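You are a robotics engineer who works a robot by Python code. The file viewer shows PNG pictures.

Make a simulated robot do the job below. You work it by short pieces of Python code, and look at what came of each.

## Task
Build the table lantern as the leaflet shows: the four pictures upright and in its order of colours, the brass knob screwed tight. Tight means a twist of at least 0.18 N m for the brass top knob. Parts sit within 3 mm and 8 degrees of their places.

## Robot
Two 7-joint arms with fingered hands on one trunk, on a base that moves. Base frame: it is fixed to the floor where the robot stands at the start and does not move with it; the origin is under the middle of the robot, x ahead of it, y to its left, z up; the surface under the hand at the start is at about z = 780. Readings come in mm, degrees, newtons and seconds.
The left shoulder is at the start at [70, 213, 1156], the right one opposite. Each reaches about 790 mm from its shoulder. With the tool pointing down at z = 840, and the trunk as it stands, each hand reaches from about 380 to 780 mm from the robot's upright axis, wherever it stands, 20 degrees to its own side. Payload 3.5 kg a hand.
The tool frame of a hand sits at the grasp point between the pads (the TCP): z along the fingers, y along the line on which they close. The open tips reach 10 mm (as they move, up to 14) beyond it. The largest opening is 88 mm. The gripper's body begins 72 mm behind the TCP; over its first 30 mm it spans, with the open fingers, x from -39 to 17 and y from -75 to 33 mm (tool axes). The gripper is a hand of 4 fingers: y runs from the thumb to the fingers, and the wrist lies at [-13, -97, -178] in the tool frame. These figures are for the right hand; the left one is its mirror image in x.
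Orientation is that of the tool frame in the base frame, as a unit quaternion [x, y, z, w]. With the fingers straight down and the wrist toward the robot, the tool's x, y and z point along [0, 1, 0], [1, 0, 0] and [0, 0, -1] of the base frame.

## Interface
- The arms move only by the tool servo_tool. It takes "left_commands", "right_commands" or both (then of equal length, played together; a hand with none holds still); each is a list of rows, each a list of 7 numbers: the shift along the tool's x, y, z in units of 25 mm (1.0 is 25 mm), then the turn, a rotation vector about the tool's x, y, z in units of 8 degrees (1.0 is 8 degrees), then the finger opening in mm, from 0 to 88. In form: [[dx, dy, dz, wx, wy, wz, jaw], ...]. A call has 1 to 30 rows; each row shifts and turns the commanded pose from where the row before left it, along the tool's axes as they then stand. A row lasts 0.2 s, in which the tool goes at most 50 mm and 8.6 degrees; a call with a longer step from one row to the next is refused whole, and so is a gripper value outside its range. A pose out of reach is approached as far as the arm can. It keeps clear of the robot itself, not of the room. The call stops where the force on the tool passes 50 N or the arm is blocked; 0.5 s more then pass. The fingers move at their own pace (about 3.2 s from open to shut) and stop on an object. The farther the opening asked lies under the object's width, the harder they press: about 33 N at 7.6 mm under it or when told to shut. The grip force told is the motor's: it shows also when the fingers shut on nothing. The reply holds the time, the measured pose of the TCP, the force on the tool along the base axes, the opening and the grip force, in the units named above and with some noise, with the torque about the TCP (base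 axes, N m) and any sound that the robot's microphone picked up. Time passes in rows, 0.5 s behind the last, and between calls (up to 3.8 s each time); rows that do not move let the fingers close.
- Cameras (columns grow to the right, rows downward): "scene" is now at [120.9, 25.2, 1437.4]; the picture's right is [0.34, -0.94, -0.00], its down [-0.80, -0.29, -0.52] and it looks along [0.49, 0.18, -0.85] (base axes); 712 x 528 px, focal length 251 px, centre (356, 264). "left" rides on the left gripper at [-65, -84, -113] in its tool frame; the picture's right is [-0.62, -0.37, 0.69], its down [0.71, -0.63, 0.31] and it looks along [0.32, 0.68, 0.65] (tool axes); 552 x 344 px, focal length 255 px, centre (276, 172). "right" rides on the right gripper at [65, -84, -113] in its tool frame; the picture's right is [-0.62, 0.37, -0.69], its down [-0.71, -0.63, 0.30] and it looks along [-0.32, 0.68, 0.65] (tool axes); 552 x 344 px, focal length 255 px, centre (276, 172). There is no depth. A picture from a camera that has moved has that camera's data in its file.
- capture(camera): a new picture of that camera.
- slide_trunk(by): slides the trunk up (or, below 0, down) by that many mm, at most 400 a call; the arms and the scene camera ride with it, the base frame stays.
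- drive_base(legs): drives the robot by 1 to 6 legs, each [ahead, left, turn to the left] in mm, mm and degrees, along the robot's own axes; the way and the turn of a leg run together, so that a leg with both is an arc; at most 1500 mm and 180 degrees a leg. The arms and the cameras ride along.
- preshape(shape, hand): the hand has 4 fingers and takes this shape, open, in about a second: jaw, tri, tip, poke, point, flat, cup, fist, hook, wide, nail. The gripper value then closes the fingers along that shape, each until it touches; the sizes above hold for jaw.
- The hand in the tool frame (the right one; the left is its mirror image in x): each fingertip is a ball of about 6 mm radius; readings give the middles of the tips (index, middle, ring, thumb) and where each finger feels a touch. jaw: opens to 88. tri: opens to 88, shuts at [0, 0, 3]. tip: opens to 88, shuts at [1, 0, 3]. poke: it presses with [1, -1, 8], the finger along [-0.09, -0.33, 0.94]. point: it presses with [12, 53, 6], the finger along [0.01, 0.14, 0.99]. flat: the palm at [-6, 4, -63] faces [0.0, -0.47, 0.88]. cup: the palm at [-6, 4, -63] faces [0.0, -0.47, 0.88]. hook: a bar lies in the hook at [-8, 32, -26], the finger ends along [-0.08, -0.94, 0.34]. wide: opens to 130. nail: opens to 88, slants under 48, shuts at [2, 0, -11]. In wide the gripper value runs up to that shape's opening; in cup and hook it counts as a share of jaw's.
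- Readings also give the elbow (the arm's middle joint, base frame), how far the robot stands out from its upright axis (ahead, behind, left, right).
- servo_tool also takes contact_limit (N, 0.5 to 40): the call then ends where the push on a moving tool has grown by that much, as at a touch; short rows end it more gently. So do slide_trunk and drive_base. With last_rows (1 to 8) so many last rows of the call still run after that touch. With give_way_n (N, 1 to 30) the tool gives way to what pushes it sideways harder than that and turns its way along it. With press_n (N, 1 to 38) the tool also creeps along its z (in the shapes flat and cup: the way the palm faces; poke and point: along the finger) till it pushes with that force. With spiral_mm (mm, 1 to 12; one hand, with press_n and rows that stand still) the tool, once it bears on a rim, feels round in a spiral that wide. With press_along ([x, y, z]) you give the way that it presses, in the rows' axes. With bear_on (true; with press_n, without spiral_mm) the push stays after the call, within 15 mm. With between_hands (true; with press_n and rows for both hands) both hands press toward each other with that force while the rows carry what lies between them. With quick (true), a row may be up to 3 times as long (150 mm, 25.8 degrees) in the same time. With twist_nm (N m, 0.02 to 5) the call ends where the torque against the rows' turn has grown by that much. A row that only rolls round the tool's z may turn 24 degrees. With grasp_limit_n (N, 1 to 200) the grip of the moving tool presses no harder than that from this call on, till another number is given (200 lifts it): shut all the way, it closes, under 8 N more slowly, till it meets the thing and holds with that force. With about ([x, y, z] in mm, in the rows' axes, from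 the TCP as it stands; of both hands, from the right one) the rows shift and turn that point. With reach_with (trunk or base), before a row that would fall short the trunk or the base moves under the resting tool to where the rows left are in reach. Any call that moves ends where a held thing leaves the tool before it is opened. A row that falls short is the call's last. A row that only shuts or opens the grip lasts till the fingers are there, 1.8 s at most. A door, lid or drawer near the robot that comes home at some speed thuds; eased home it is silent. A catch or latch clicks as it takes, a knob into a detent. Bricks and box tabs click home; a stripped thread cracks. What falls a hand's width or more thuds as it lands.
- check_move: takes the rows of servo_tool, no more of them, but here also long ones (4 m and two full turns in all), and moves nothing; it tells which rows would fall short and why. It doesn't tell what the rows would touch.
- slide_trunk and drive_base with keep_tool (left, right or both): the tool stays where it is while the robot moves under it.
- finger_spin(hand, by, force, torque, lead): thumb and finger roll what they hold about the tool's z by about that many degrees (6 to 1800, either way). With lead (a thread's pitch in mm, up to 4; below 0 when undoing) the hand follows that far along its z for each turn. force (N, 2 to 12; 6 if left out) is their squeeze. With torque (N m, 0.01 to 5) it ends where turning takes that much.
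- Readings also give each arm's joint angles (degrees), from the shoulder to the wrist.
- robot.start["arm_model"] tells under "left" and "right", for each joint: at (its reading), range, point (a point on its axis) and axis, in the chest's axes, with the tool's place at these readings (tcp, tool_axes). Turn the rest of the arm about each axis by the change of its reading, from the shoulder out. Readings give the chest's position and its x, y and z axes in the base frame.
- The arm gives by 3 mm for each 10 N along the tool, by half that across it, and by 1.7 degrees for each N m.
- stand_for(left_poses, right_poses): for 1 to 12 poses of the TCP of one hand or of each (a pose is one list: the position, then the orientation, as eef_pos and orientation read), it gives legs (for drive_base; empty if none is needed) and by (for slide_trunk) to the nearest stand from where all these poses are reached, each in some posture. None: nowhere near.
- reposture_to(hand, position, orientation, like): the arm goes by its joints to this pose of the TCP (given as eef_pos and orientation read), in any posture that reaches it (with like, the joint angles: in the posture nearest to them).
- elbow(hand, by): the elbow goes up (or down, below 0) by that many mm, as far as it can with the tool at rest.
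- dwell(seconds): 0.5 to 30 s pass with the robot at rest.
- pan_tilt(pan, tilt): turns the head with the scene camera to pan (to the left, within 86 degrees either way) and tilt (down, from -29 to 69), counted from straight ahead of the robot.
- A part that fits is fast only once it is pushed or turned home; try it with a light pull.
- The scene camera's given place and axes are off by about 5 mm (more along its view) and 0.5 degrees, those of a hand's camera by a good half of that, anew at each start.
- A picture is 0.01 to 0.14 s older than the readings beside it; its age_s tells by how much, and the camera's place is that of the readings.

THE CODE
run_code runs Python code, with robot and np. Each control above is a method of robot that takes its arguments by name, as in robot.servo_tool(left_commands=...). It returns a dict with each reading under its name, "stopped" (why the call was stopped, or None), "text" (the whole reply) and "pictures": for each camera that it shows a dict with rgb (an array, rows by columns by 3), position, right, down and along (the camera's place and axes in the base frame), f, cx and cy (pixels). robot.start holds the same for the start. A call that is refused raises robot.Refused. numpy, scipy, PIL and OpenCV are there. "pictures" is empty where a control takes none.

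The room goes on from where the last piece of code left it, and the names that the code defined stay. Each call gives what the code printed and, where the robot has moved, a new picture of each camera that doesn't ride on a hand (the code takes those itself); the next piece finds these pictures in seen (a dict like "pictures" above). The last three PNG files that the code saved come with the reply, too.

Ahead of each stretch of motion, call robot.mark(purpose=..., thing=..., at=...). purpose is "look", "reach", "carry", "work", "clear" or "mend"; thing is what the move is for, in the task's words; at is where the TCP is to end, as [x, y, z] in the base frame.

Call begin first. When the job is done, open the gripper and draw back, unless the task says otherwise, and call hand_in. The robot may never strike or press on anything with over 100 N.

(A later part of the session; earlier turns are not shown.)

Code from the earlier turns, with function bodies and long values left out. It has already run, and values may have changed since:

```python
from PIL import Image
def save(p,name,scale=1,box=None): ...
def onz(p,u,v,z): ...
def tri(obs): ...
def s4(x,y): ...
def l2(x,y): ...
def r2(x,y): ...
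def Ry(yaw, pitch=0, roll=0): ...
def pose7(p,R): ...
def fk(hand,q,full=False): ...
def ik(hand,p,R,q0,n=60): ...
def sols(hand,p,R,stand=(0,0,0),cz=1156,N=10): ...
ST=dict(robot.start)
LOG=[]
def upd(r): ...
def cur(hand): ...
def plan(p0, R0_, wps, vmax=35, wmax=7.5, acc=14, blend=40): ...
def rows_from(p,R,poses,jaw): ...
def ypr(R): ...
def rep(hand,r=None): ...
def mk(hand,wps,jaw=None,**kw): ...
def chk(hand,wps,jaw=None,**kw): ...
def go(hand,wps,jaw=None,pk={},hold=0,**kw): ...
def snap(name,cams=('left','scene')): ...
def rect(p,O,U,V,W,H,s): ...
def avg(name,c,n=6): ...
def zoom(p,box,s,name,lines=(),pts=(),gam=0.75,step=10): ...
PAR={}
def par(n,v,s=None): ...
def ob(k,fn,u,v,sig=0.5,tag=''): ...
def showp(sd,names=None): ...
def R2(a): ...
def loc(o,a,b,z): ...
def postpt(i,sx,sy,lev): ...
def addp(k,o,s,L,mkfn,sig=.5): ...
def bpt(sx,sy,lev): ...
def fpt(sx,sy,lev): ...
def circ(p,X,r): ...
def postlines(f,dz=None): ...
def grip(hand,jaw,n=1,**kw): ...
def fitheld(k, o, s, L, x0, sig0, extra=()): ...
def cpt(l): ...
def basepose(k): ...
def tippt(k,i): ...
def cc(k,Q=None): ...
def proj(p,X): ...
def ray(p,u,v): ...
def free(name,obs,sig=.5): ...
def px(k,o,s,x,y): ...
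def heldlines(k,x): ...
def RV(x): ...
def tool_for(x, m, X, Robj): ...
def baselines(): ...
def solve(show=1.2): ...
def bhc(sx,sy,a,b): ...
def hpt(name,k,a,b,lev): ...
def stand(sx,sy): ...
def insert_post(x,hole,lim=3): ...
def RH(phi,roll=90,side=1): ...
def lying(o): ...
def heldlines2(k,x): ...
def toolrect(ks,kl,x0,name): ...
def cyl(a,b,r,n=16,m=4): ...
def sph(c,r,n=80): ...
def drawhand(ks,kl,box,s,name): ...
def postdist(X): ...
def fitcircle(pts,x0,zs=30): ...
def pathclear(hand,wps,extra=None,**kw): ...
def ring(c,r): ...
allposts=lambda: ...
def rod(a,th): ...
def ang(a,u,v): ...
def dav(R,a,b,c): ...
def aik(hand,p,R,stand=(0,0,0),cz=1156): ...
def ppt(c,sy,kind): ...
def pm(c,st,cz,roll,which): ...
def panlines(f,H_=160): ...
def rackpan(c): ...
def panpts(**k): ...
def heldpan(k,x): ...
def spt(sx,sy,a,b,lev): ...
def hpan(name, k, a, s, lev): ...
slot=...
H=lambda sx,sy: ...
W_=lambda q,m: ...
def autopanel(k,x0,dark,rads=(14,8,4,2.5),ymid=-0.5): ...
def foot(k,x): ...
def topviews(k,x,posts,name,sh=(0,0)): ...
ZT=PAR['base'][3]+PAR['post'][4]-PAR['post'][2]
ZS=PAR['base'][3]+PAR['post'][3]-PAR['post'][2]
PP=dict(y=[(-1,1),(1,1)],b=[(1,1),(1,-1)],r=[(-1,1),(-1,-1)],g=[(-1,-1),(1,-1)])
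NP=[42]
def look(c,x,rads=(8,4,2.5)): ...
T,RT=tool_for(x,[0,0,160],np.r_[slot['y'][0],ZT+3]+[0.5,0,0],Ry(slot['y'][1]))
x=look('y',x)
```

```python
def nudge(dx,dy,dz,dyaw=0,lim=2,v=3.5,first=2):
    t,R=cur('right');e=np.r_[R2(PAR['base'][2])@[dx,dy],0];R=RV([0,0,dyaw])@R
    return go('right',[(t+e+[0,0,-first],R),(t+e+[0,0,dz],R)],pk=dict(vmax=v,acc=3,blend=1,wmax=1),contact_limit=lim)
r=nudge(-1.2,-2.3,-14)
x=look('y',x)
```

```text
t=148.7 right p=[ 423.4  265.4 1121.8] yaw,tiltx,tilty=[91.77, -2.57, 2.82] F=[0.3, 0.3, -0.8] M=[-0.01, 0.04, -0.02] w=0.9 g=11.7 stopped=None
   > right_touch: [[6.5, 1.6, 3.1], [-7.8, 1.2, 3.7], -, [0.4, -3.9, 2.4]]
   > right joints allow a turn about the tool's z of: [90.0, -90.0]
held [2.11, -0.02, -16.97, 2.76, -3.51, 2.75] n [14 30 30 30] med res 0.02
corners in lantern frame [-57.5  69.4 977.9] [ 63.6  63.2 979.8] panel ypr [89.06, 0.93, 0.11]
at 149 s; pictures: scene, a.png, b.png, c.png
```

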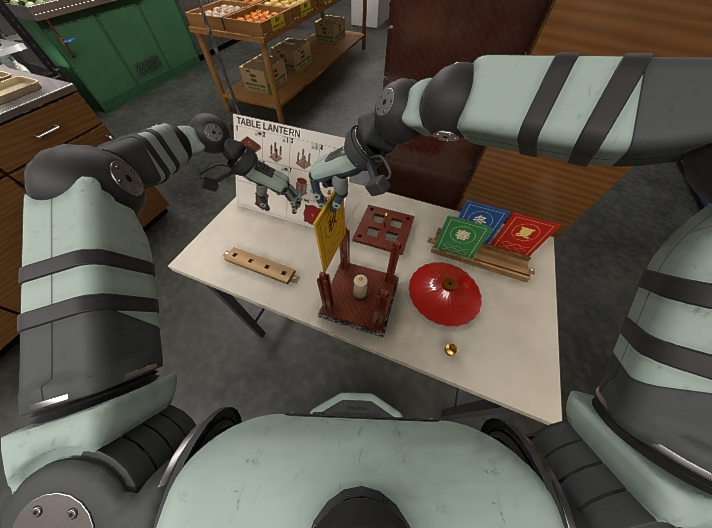

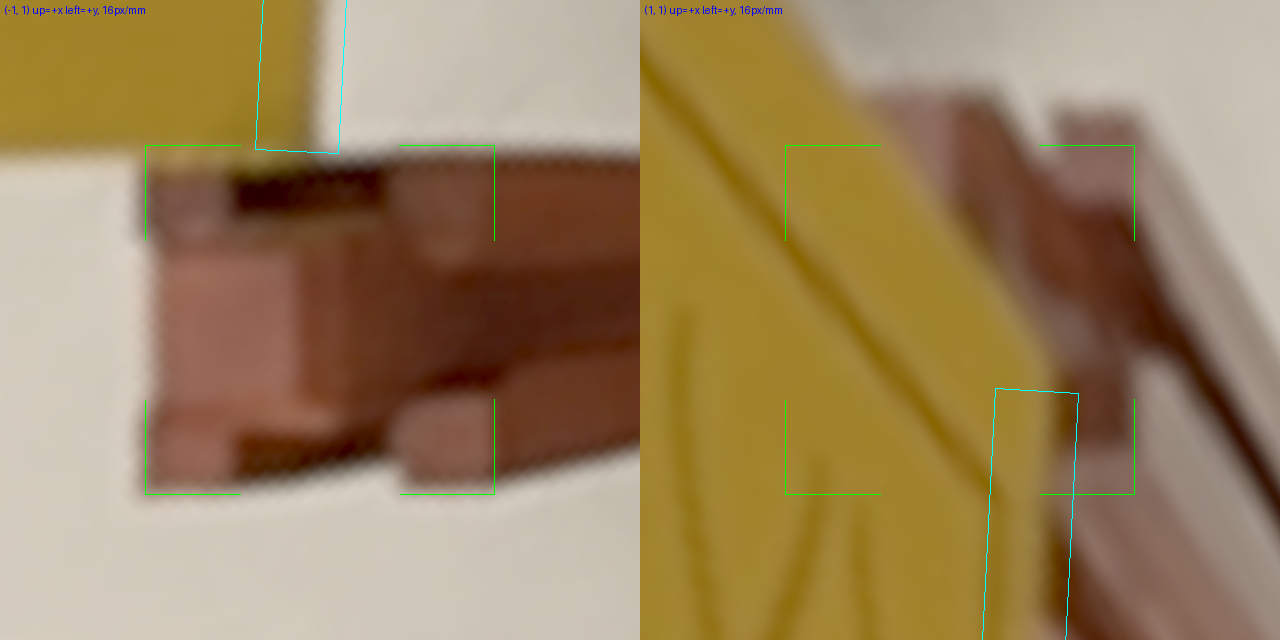

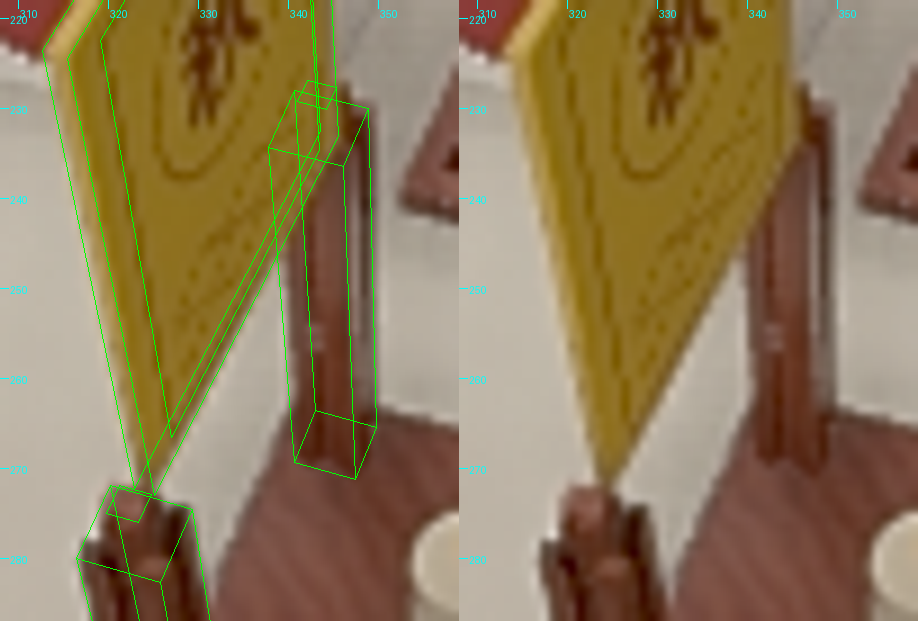

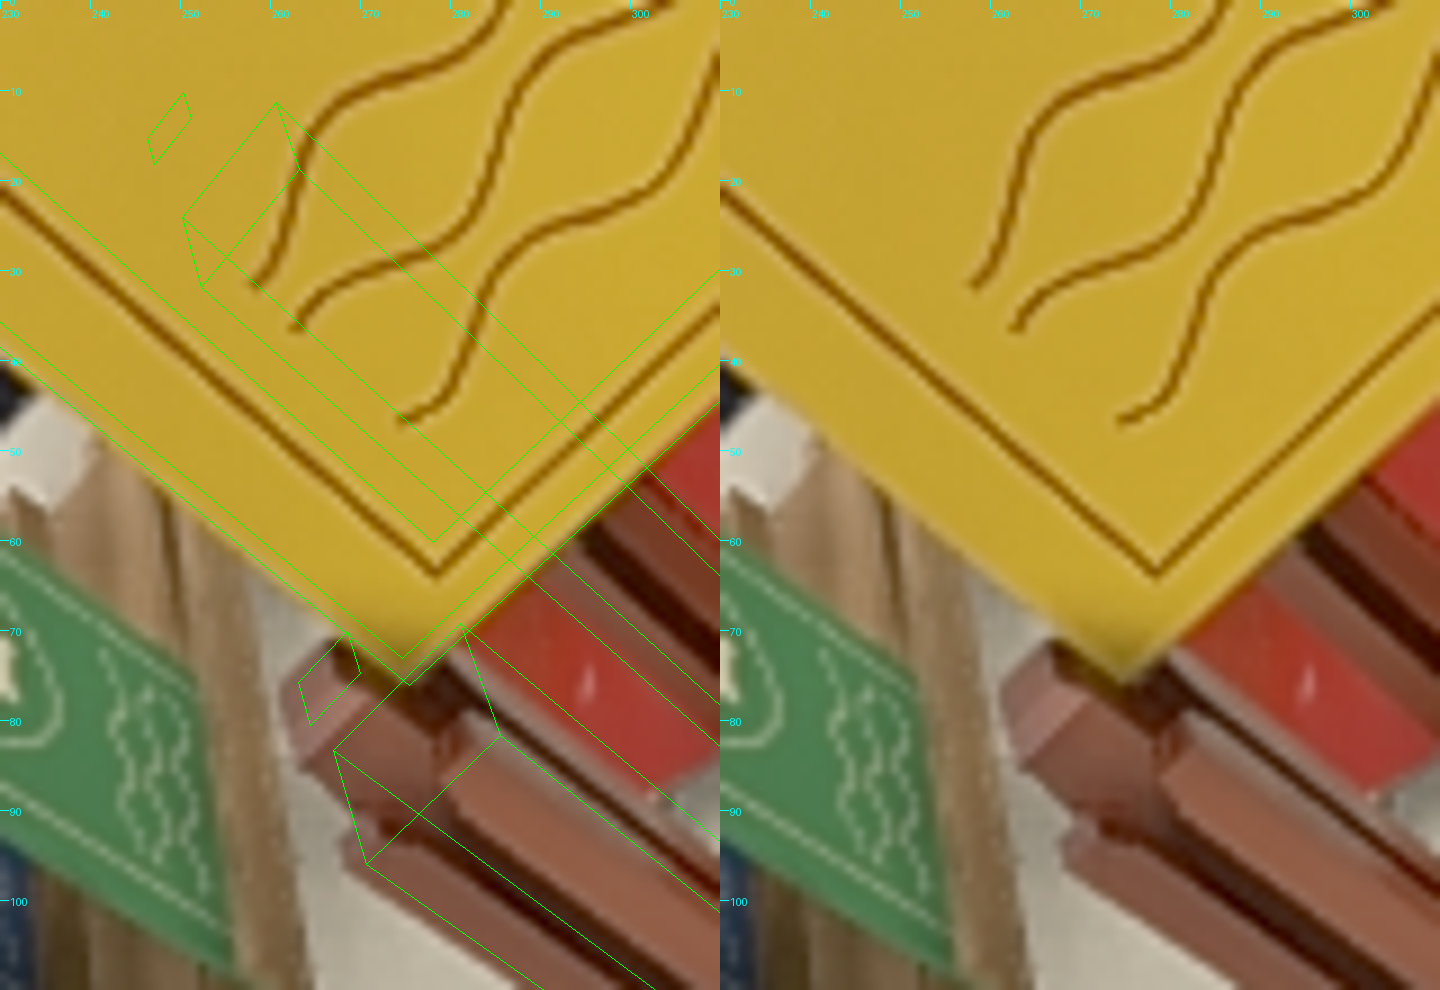

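```python
def square(c,x,off,z,**kw):
    # off: where the posts appear against the model in the last picture (lantern frame)
    T,RT=tool_for(x,[0,0,160],np.r_[slot[c][0]+R2(PAR['base'][2])@off,z],Ry(slot[c][1]))
    t,R=cc(str(NP[0]-1)+'_r')['tcp'];t0,R0_=cur('right');RT=R0_@R.T@RT;T=T+t0-t
    return go('right',[(T,RT)],pk=dict(vmax=3.5,acc=3,wmax=1.5),**kw)
r=square('y',x,[-0.5,0.3],ZS+2.2,hold=1)
x=look('y',x)
```

```text
t=149.6 right p=[ 420.6  268.6 1121.5] yaw,tiltx,tilty=[94.27, -3.66, 2.73] F=[-0.4, -0.5, -0.4] M=[-0.02, 0.01, -0.04] w=0.3 g=11.7 stopped=None
   > right_touch: [[6.7, -0.2, 3.1], [-7.7, 0.3, 3.2], -, [-0.3, -4.7, 2.3]]
   > right joints allow a turn about the tool's z of: [90.0, -90.0]
held [2.34, -0.04, -16.53, 2.78, -3.87, 0.94] n [13 30 30 30] med res 0.01
corners in lantern frame [-61.8  68.4 977.7] [ 59.5  71.3 978.5] panel ypr [93.38, 0.36, 0.21]
at 150 s; pictures: scene, a.png, b.png, c.png
```

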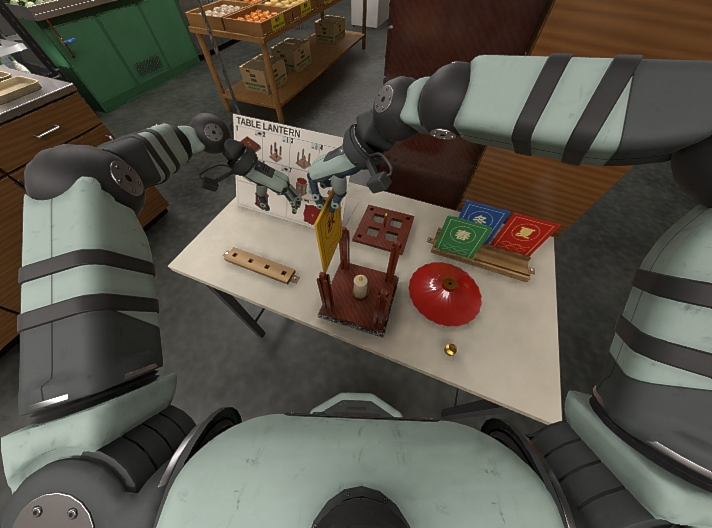

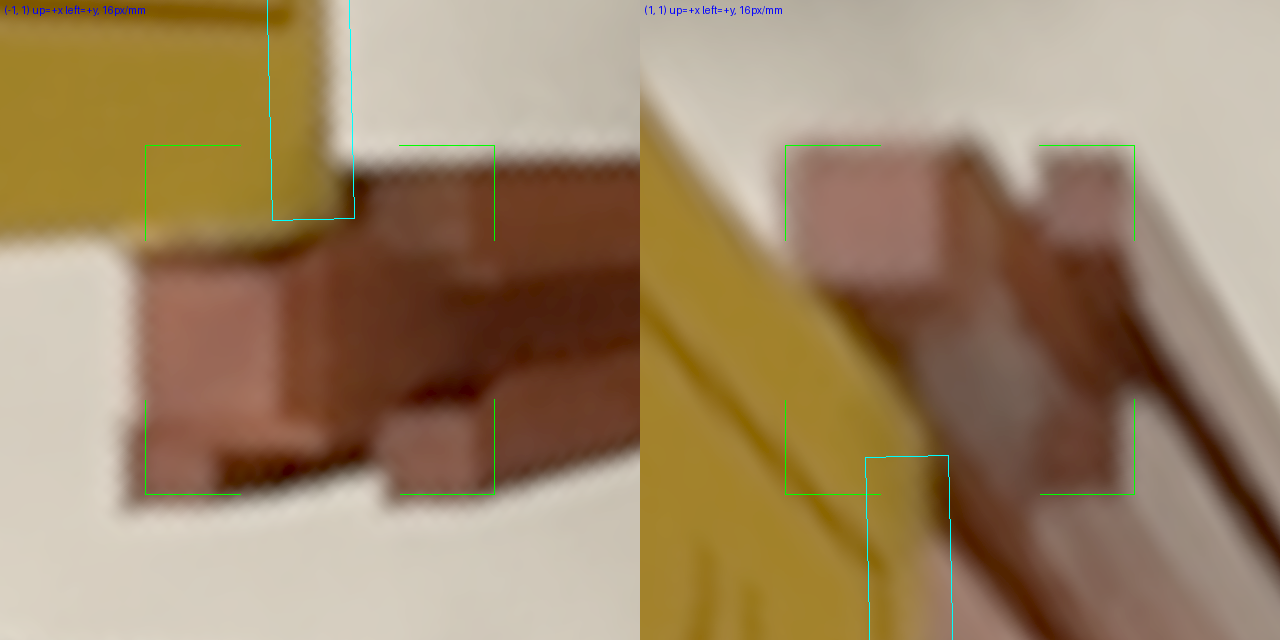

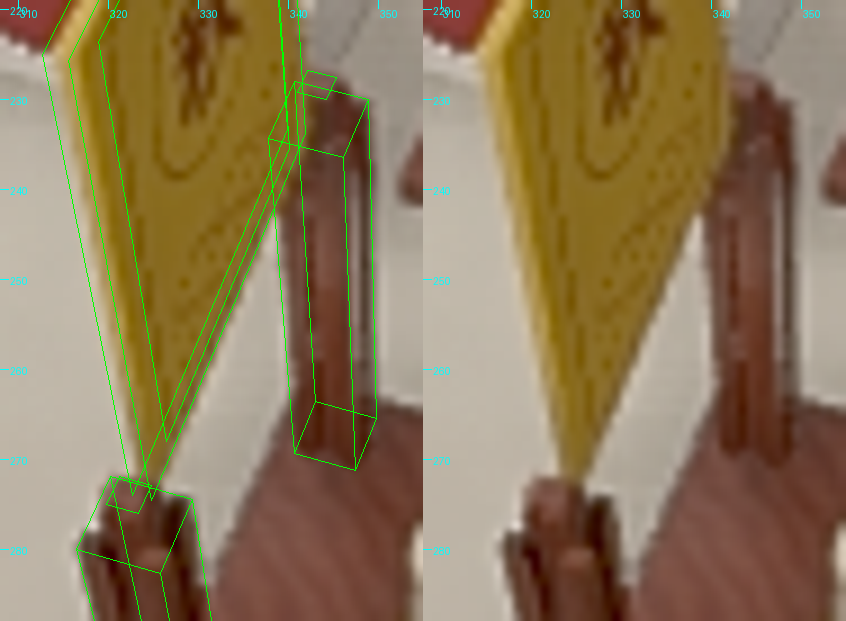

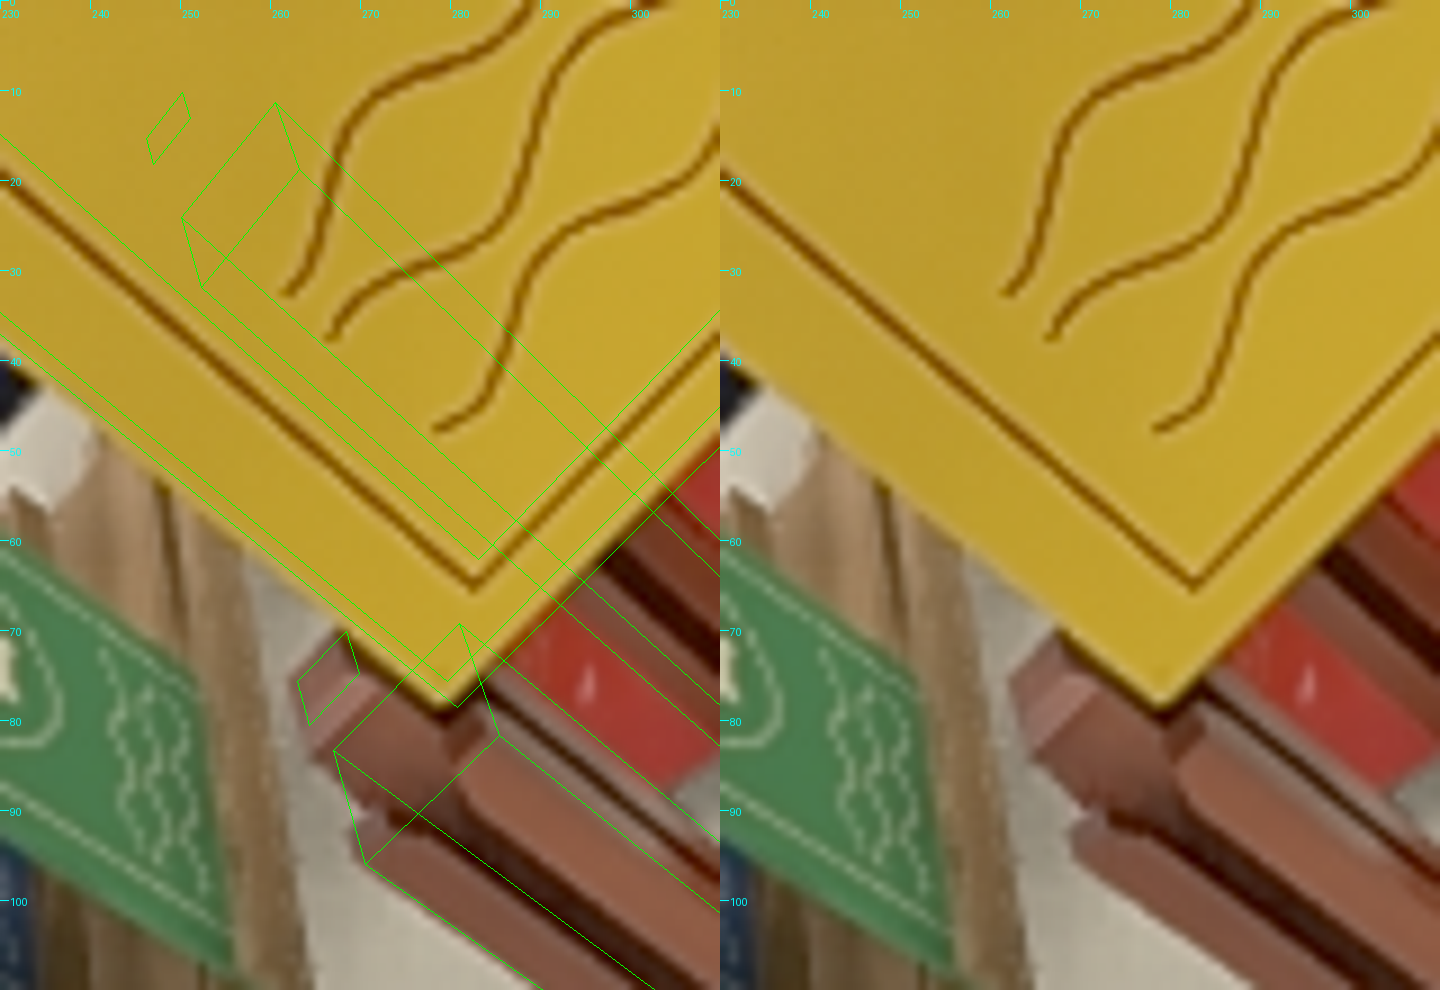

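```python
import inspect
print(cur('right'))
x=look('y',x)
print(x)
```

```text
(array([ 420.6,  268.6, 1121.5]), array([[-1. , -0.1, -0.1],
       [-0.1,  1. ,  0. ],
       [ 0.1,  0.1, -1. ]]))
held [2.36, -0.08, -16.62, 2.77, -3.88, 0.89] n [13 30 30 30] med res 0.08
corners in lantern frame [-61.7  68.4 977.8] [ 59.5  71.4 978.6] panel ypr [93.44, 0.37, 0.22]
[  2.4  -0.1 -16.6   2.8  -3.9   0.9]
at 150 s; pictures: a.png, b.png, c.png
```

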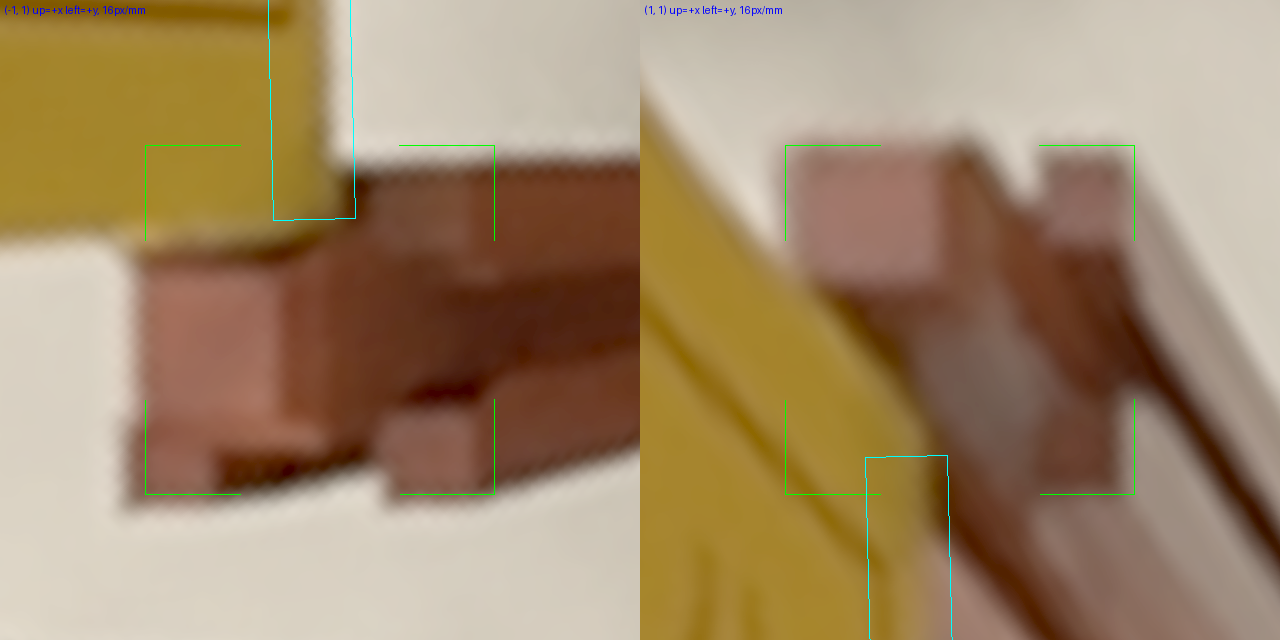

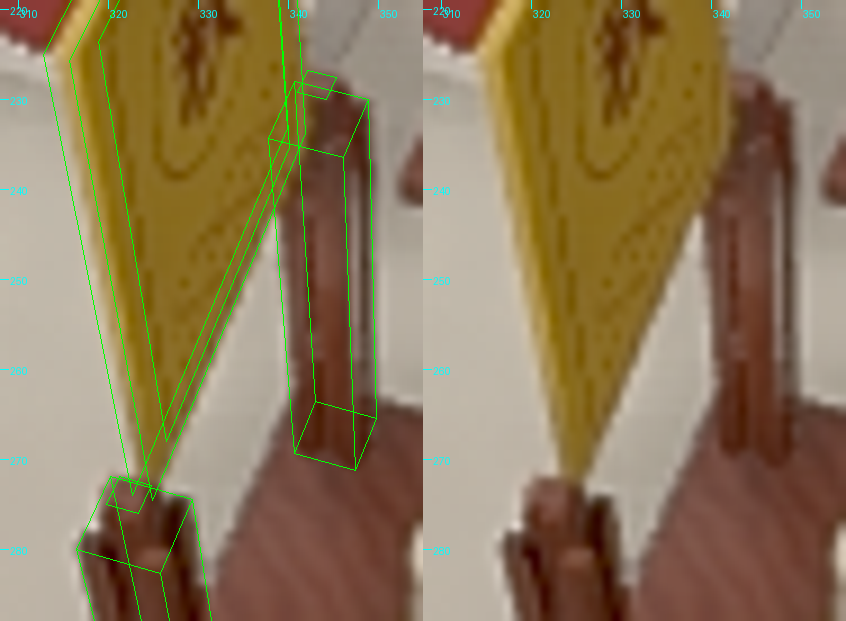

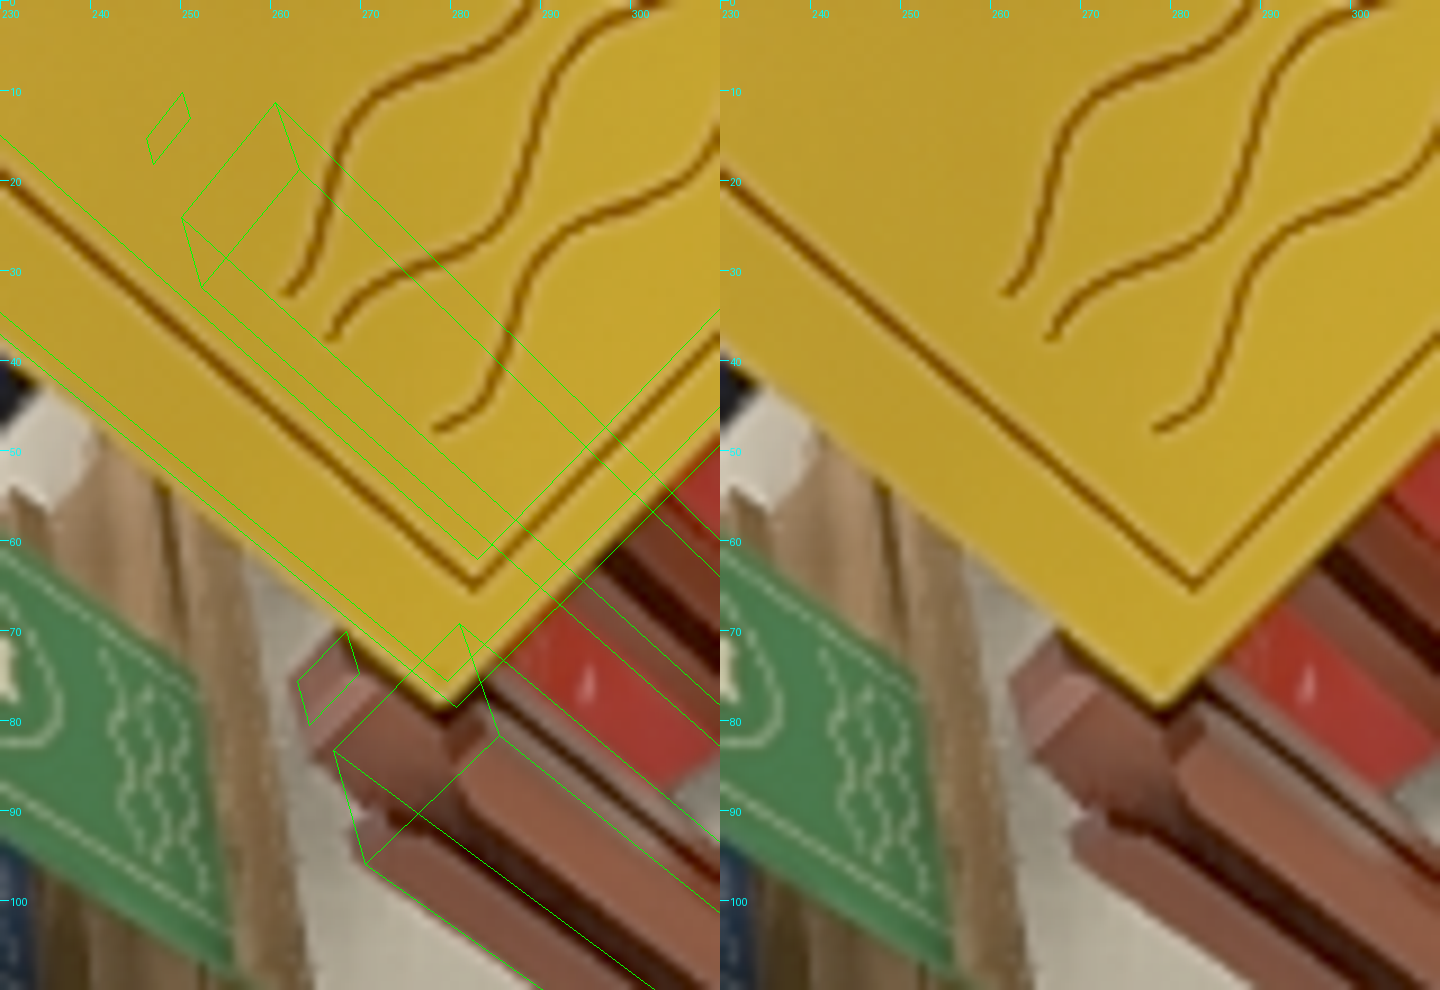

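```python
robot.mark(purpose='carry',thing='yellow picture panel',at=[421,267,956])
r=nudge(0.4,-0.7,-8,dyaw=-1.5,first=0.5)
x=look('y',x)
```

```text
t=151.0 right p=[ 422.   266.  1112.5] yaw,tiltx,tilty=[92.89, -3.74, 2.65] F=[0.2, 0.3, -0.5] M=[0.01, 0.0, 0.0] w=0.3 g=12.2 stopped=None
   > right_touch: [[6.5, 0.9, 2.8], [-7.5, 1.4, 2.2], -, [-0.1, -3.8, 1.4]]
   > right joints allow a turn about the tool's z of: [90.0, -90.0]
held [2.38, -0.12, -16.61, 2.66, -3.86, 0.87] n [13 30 30 30] med res 0.02
corners in lantern frame [-60.9  67.  969. ] [ 60.4  67.2 969.4] panel ypr [92.12, 0.22, 0.17]
at 151 s; pictures: scene, a.png, b.png, c.png
```

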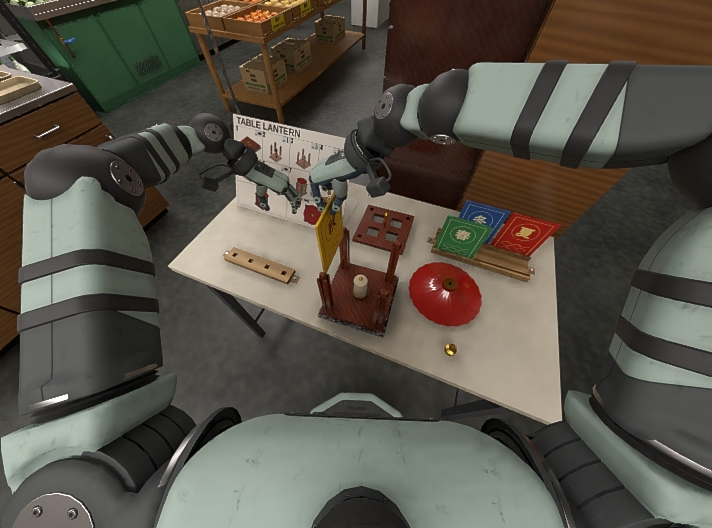

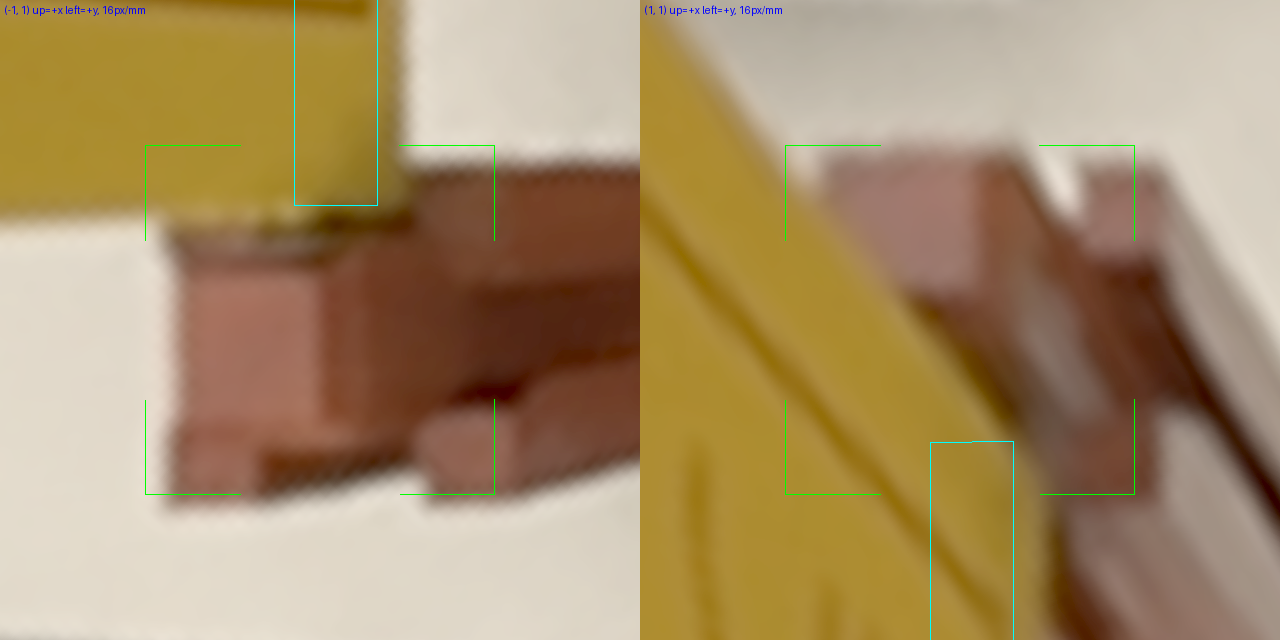

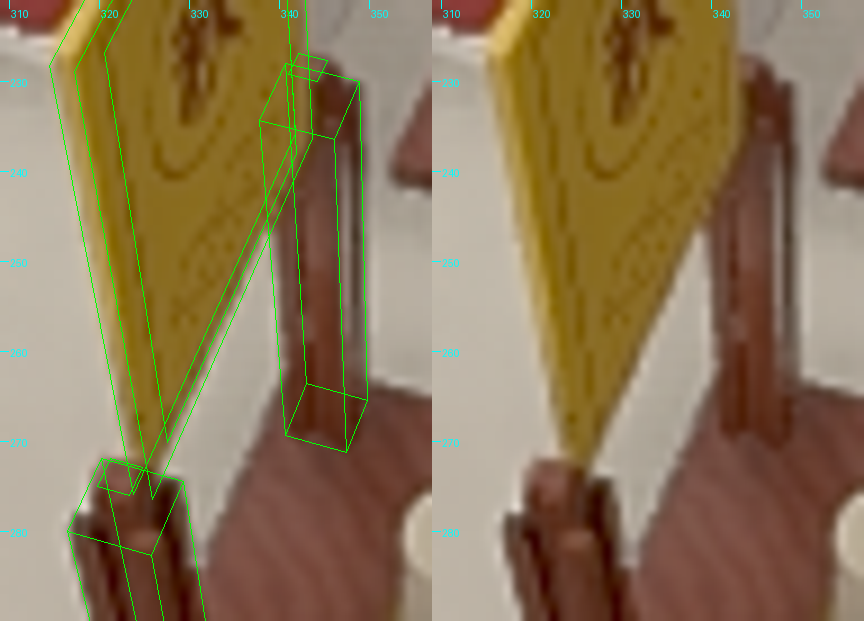

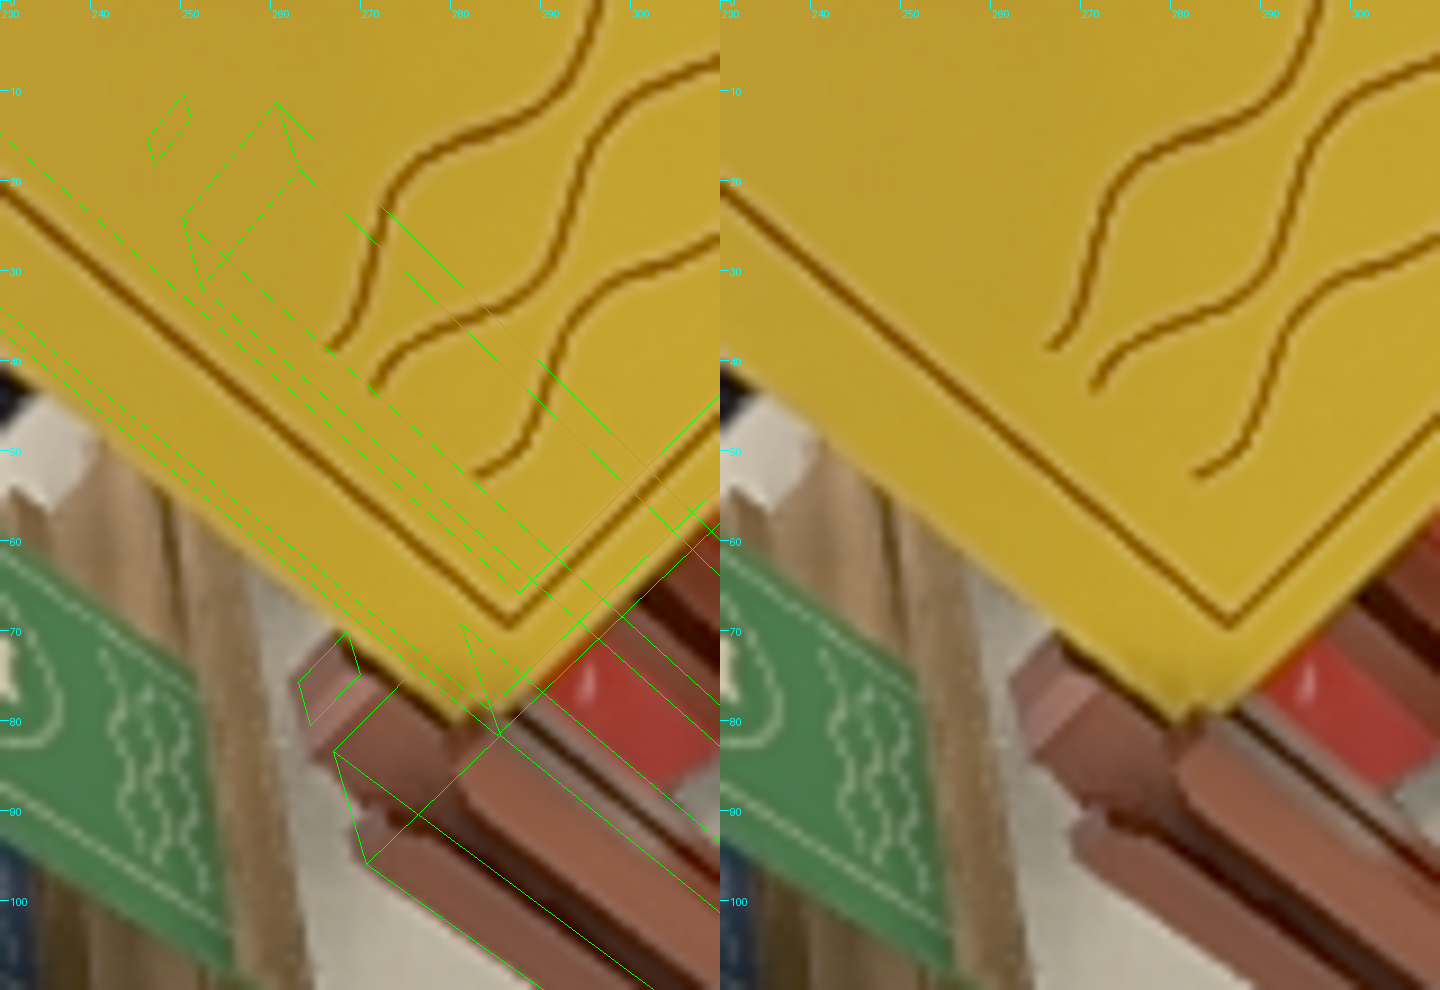

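```python
r=nudge(0,0,-60,lim=2,v=5,first=5)
x=look('y',x)
```

```text
t=154.3 right p=[ 423.1  267.4 1051.4] yaw,tiltx,tilty=[92.89, -3.85, 2.53] F=[-0.2, 0.0, -0.3] M=[0.01, -0.03, -0.01] w=0.3 g=12.2 stopped=None
   > right_touch: [[7.1, 1.0, 3.1], [-9.0, 1.5, 3.6], -, [0.0, -4.0, 2.5]]
   > right joints allow a turn about the tool's z of: [90.0, -110.0]
held [2.47, -0.28, -16.81, 2.4, -3.98, 0.97] n [13 30 30 30] med res 0.01
corners in lantern frame [-59.8  68.9 908.1] [ 61.5  68.8 908.5] panel ypr [92.0, 0.21, 0.35]
at 154 s; pictures: scene, a.png, b.png, c.png
```

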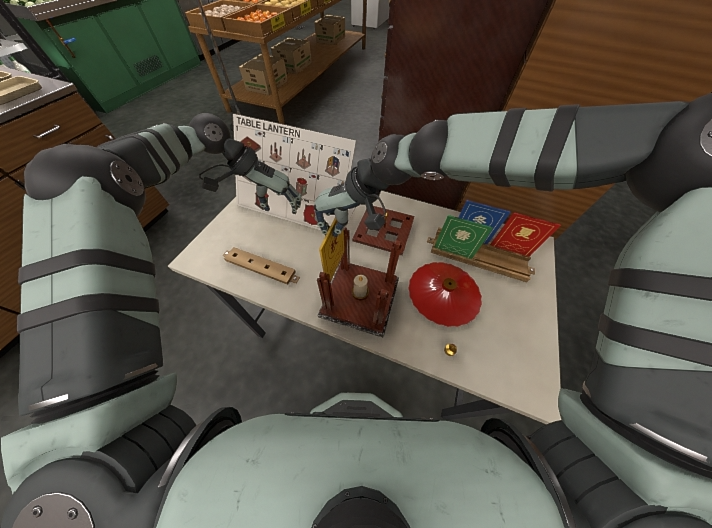

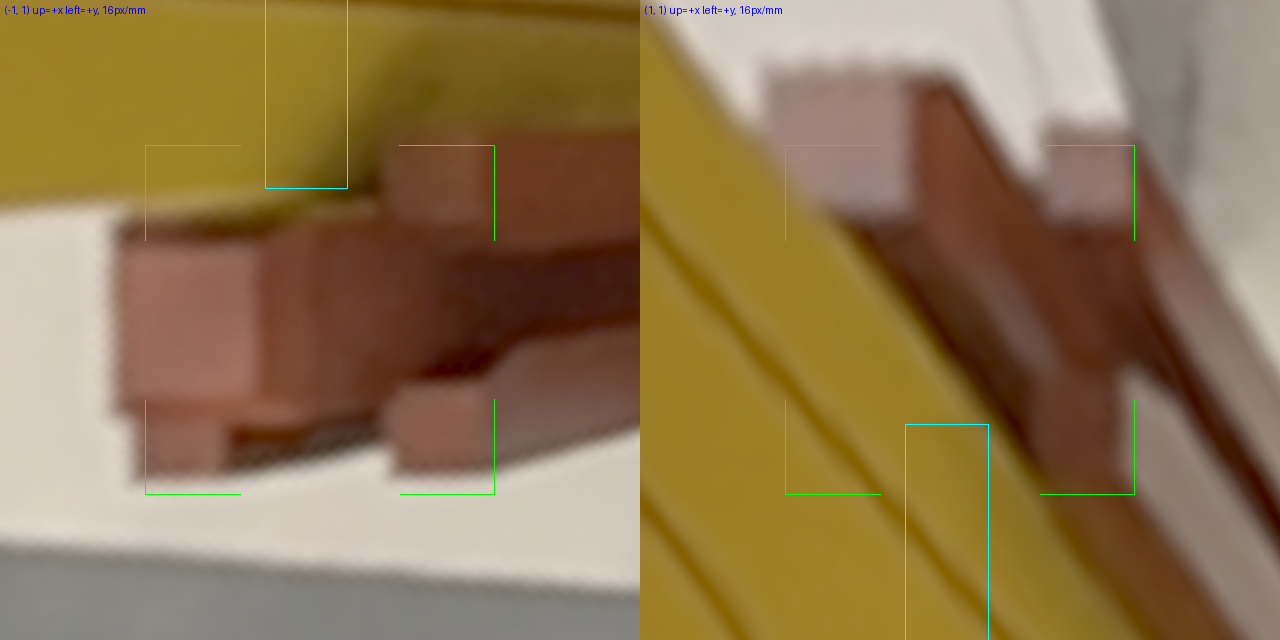

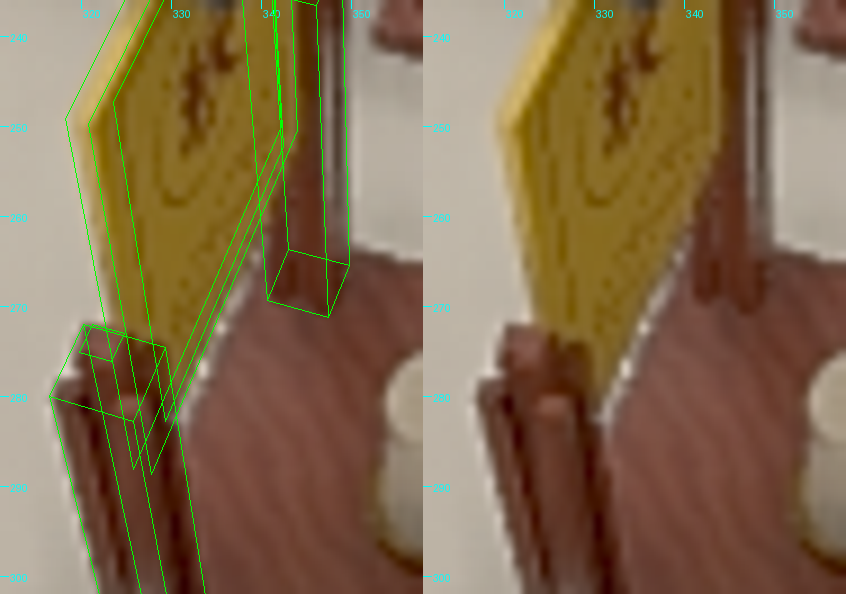

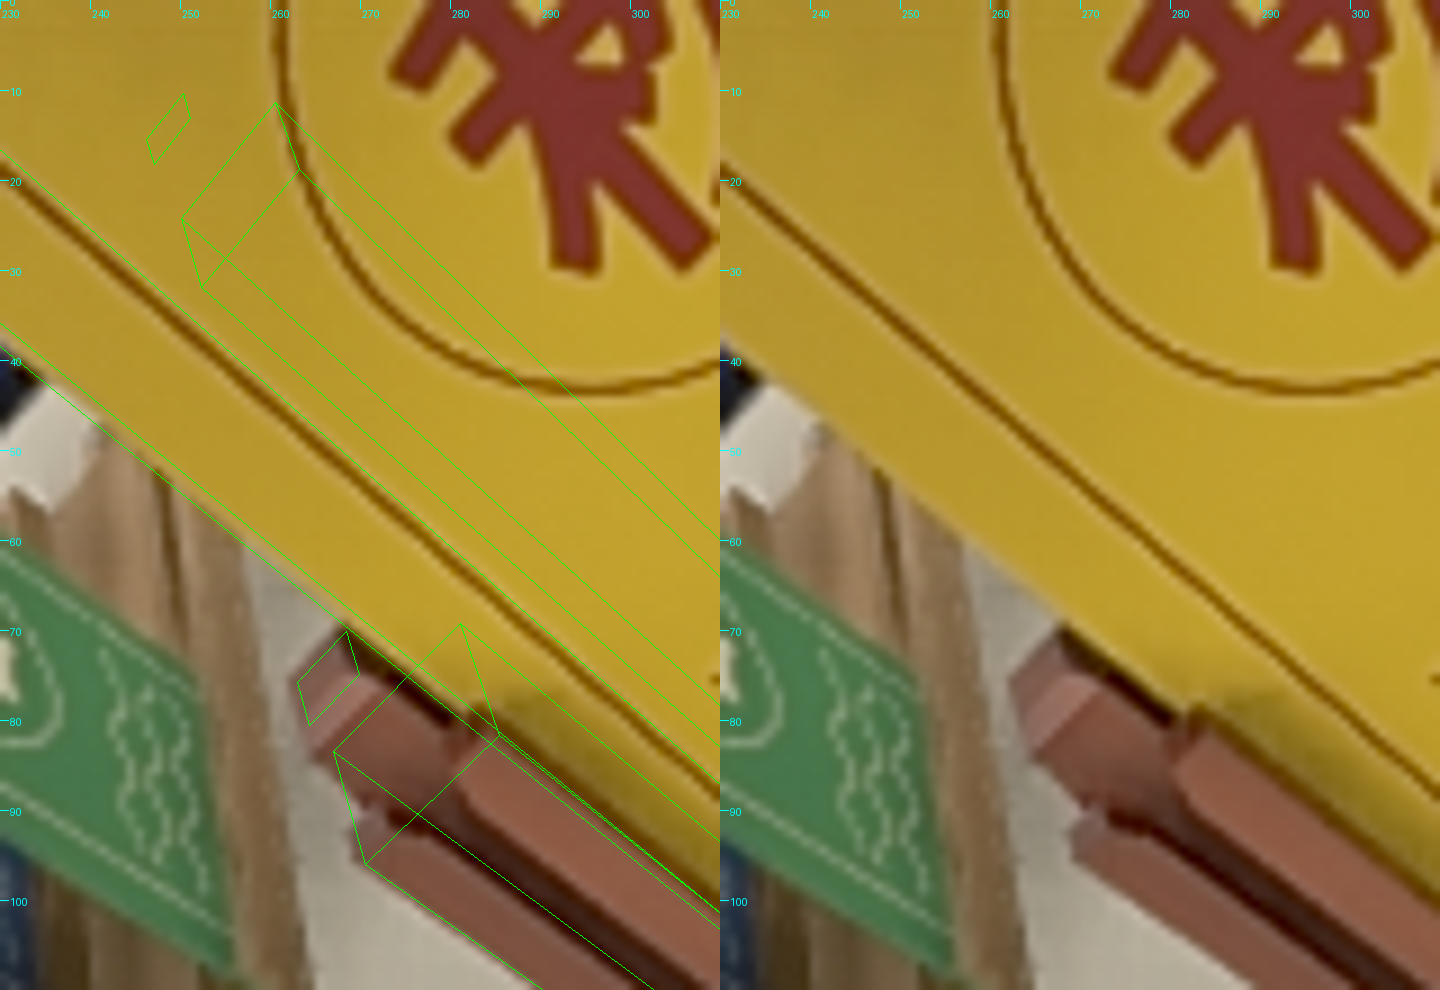

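```python
r=nudge(0,0,-99,lim=2.5,v=5,first=5)
x=look('y',x)
```

```text
t=159.2 right p=[420.6 269.2 957.5] yaw,tiltx,tilty=[92.89, -3.85, 2.53] F=[0.3, 0.4, 0.6] M=[0.01, -0.04, -0.05] w=0.0 g=12.1 stopped=stopped in row 21 (right hand): the force on the tool changed by as much as was asked; the commanded pose now lies on the row's line, as far along as the tool got
   > right_touch: [[7.0, 1.2, 3.1], [-8.2, 1.0, 3.3], -, [0.4, -3.7, 3.2]]
   > right joints allow a turn about the tool's z of: [90.0, -120.0]
   > stopped in row 21 (right hand): the force on the tool changed by as much as was asked; the commanded pose now lies on the row's line, as far along as the tool got
held [2.3, 0.01, -16.95, 3.44, -3.83, 0.68] n [12 30 30 30] med res 0.01
corners in lantern frame [-62.3  67.8 814.4] [ 58.9  68.5 814.7] panel ypr [92.36, 0.14, -0.68]
at 159 s; pictures: scene, a.png, b.png, c.png
```

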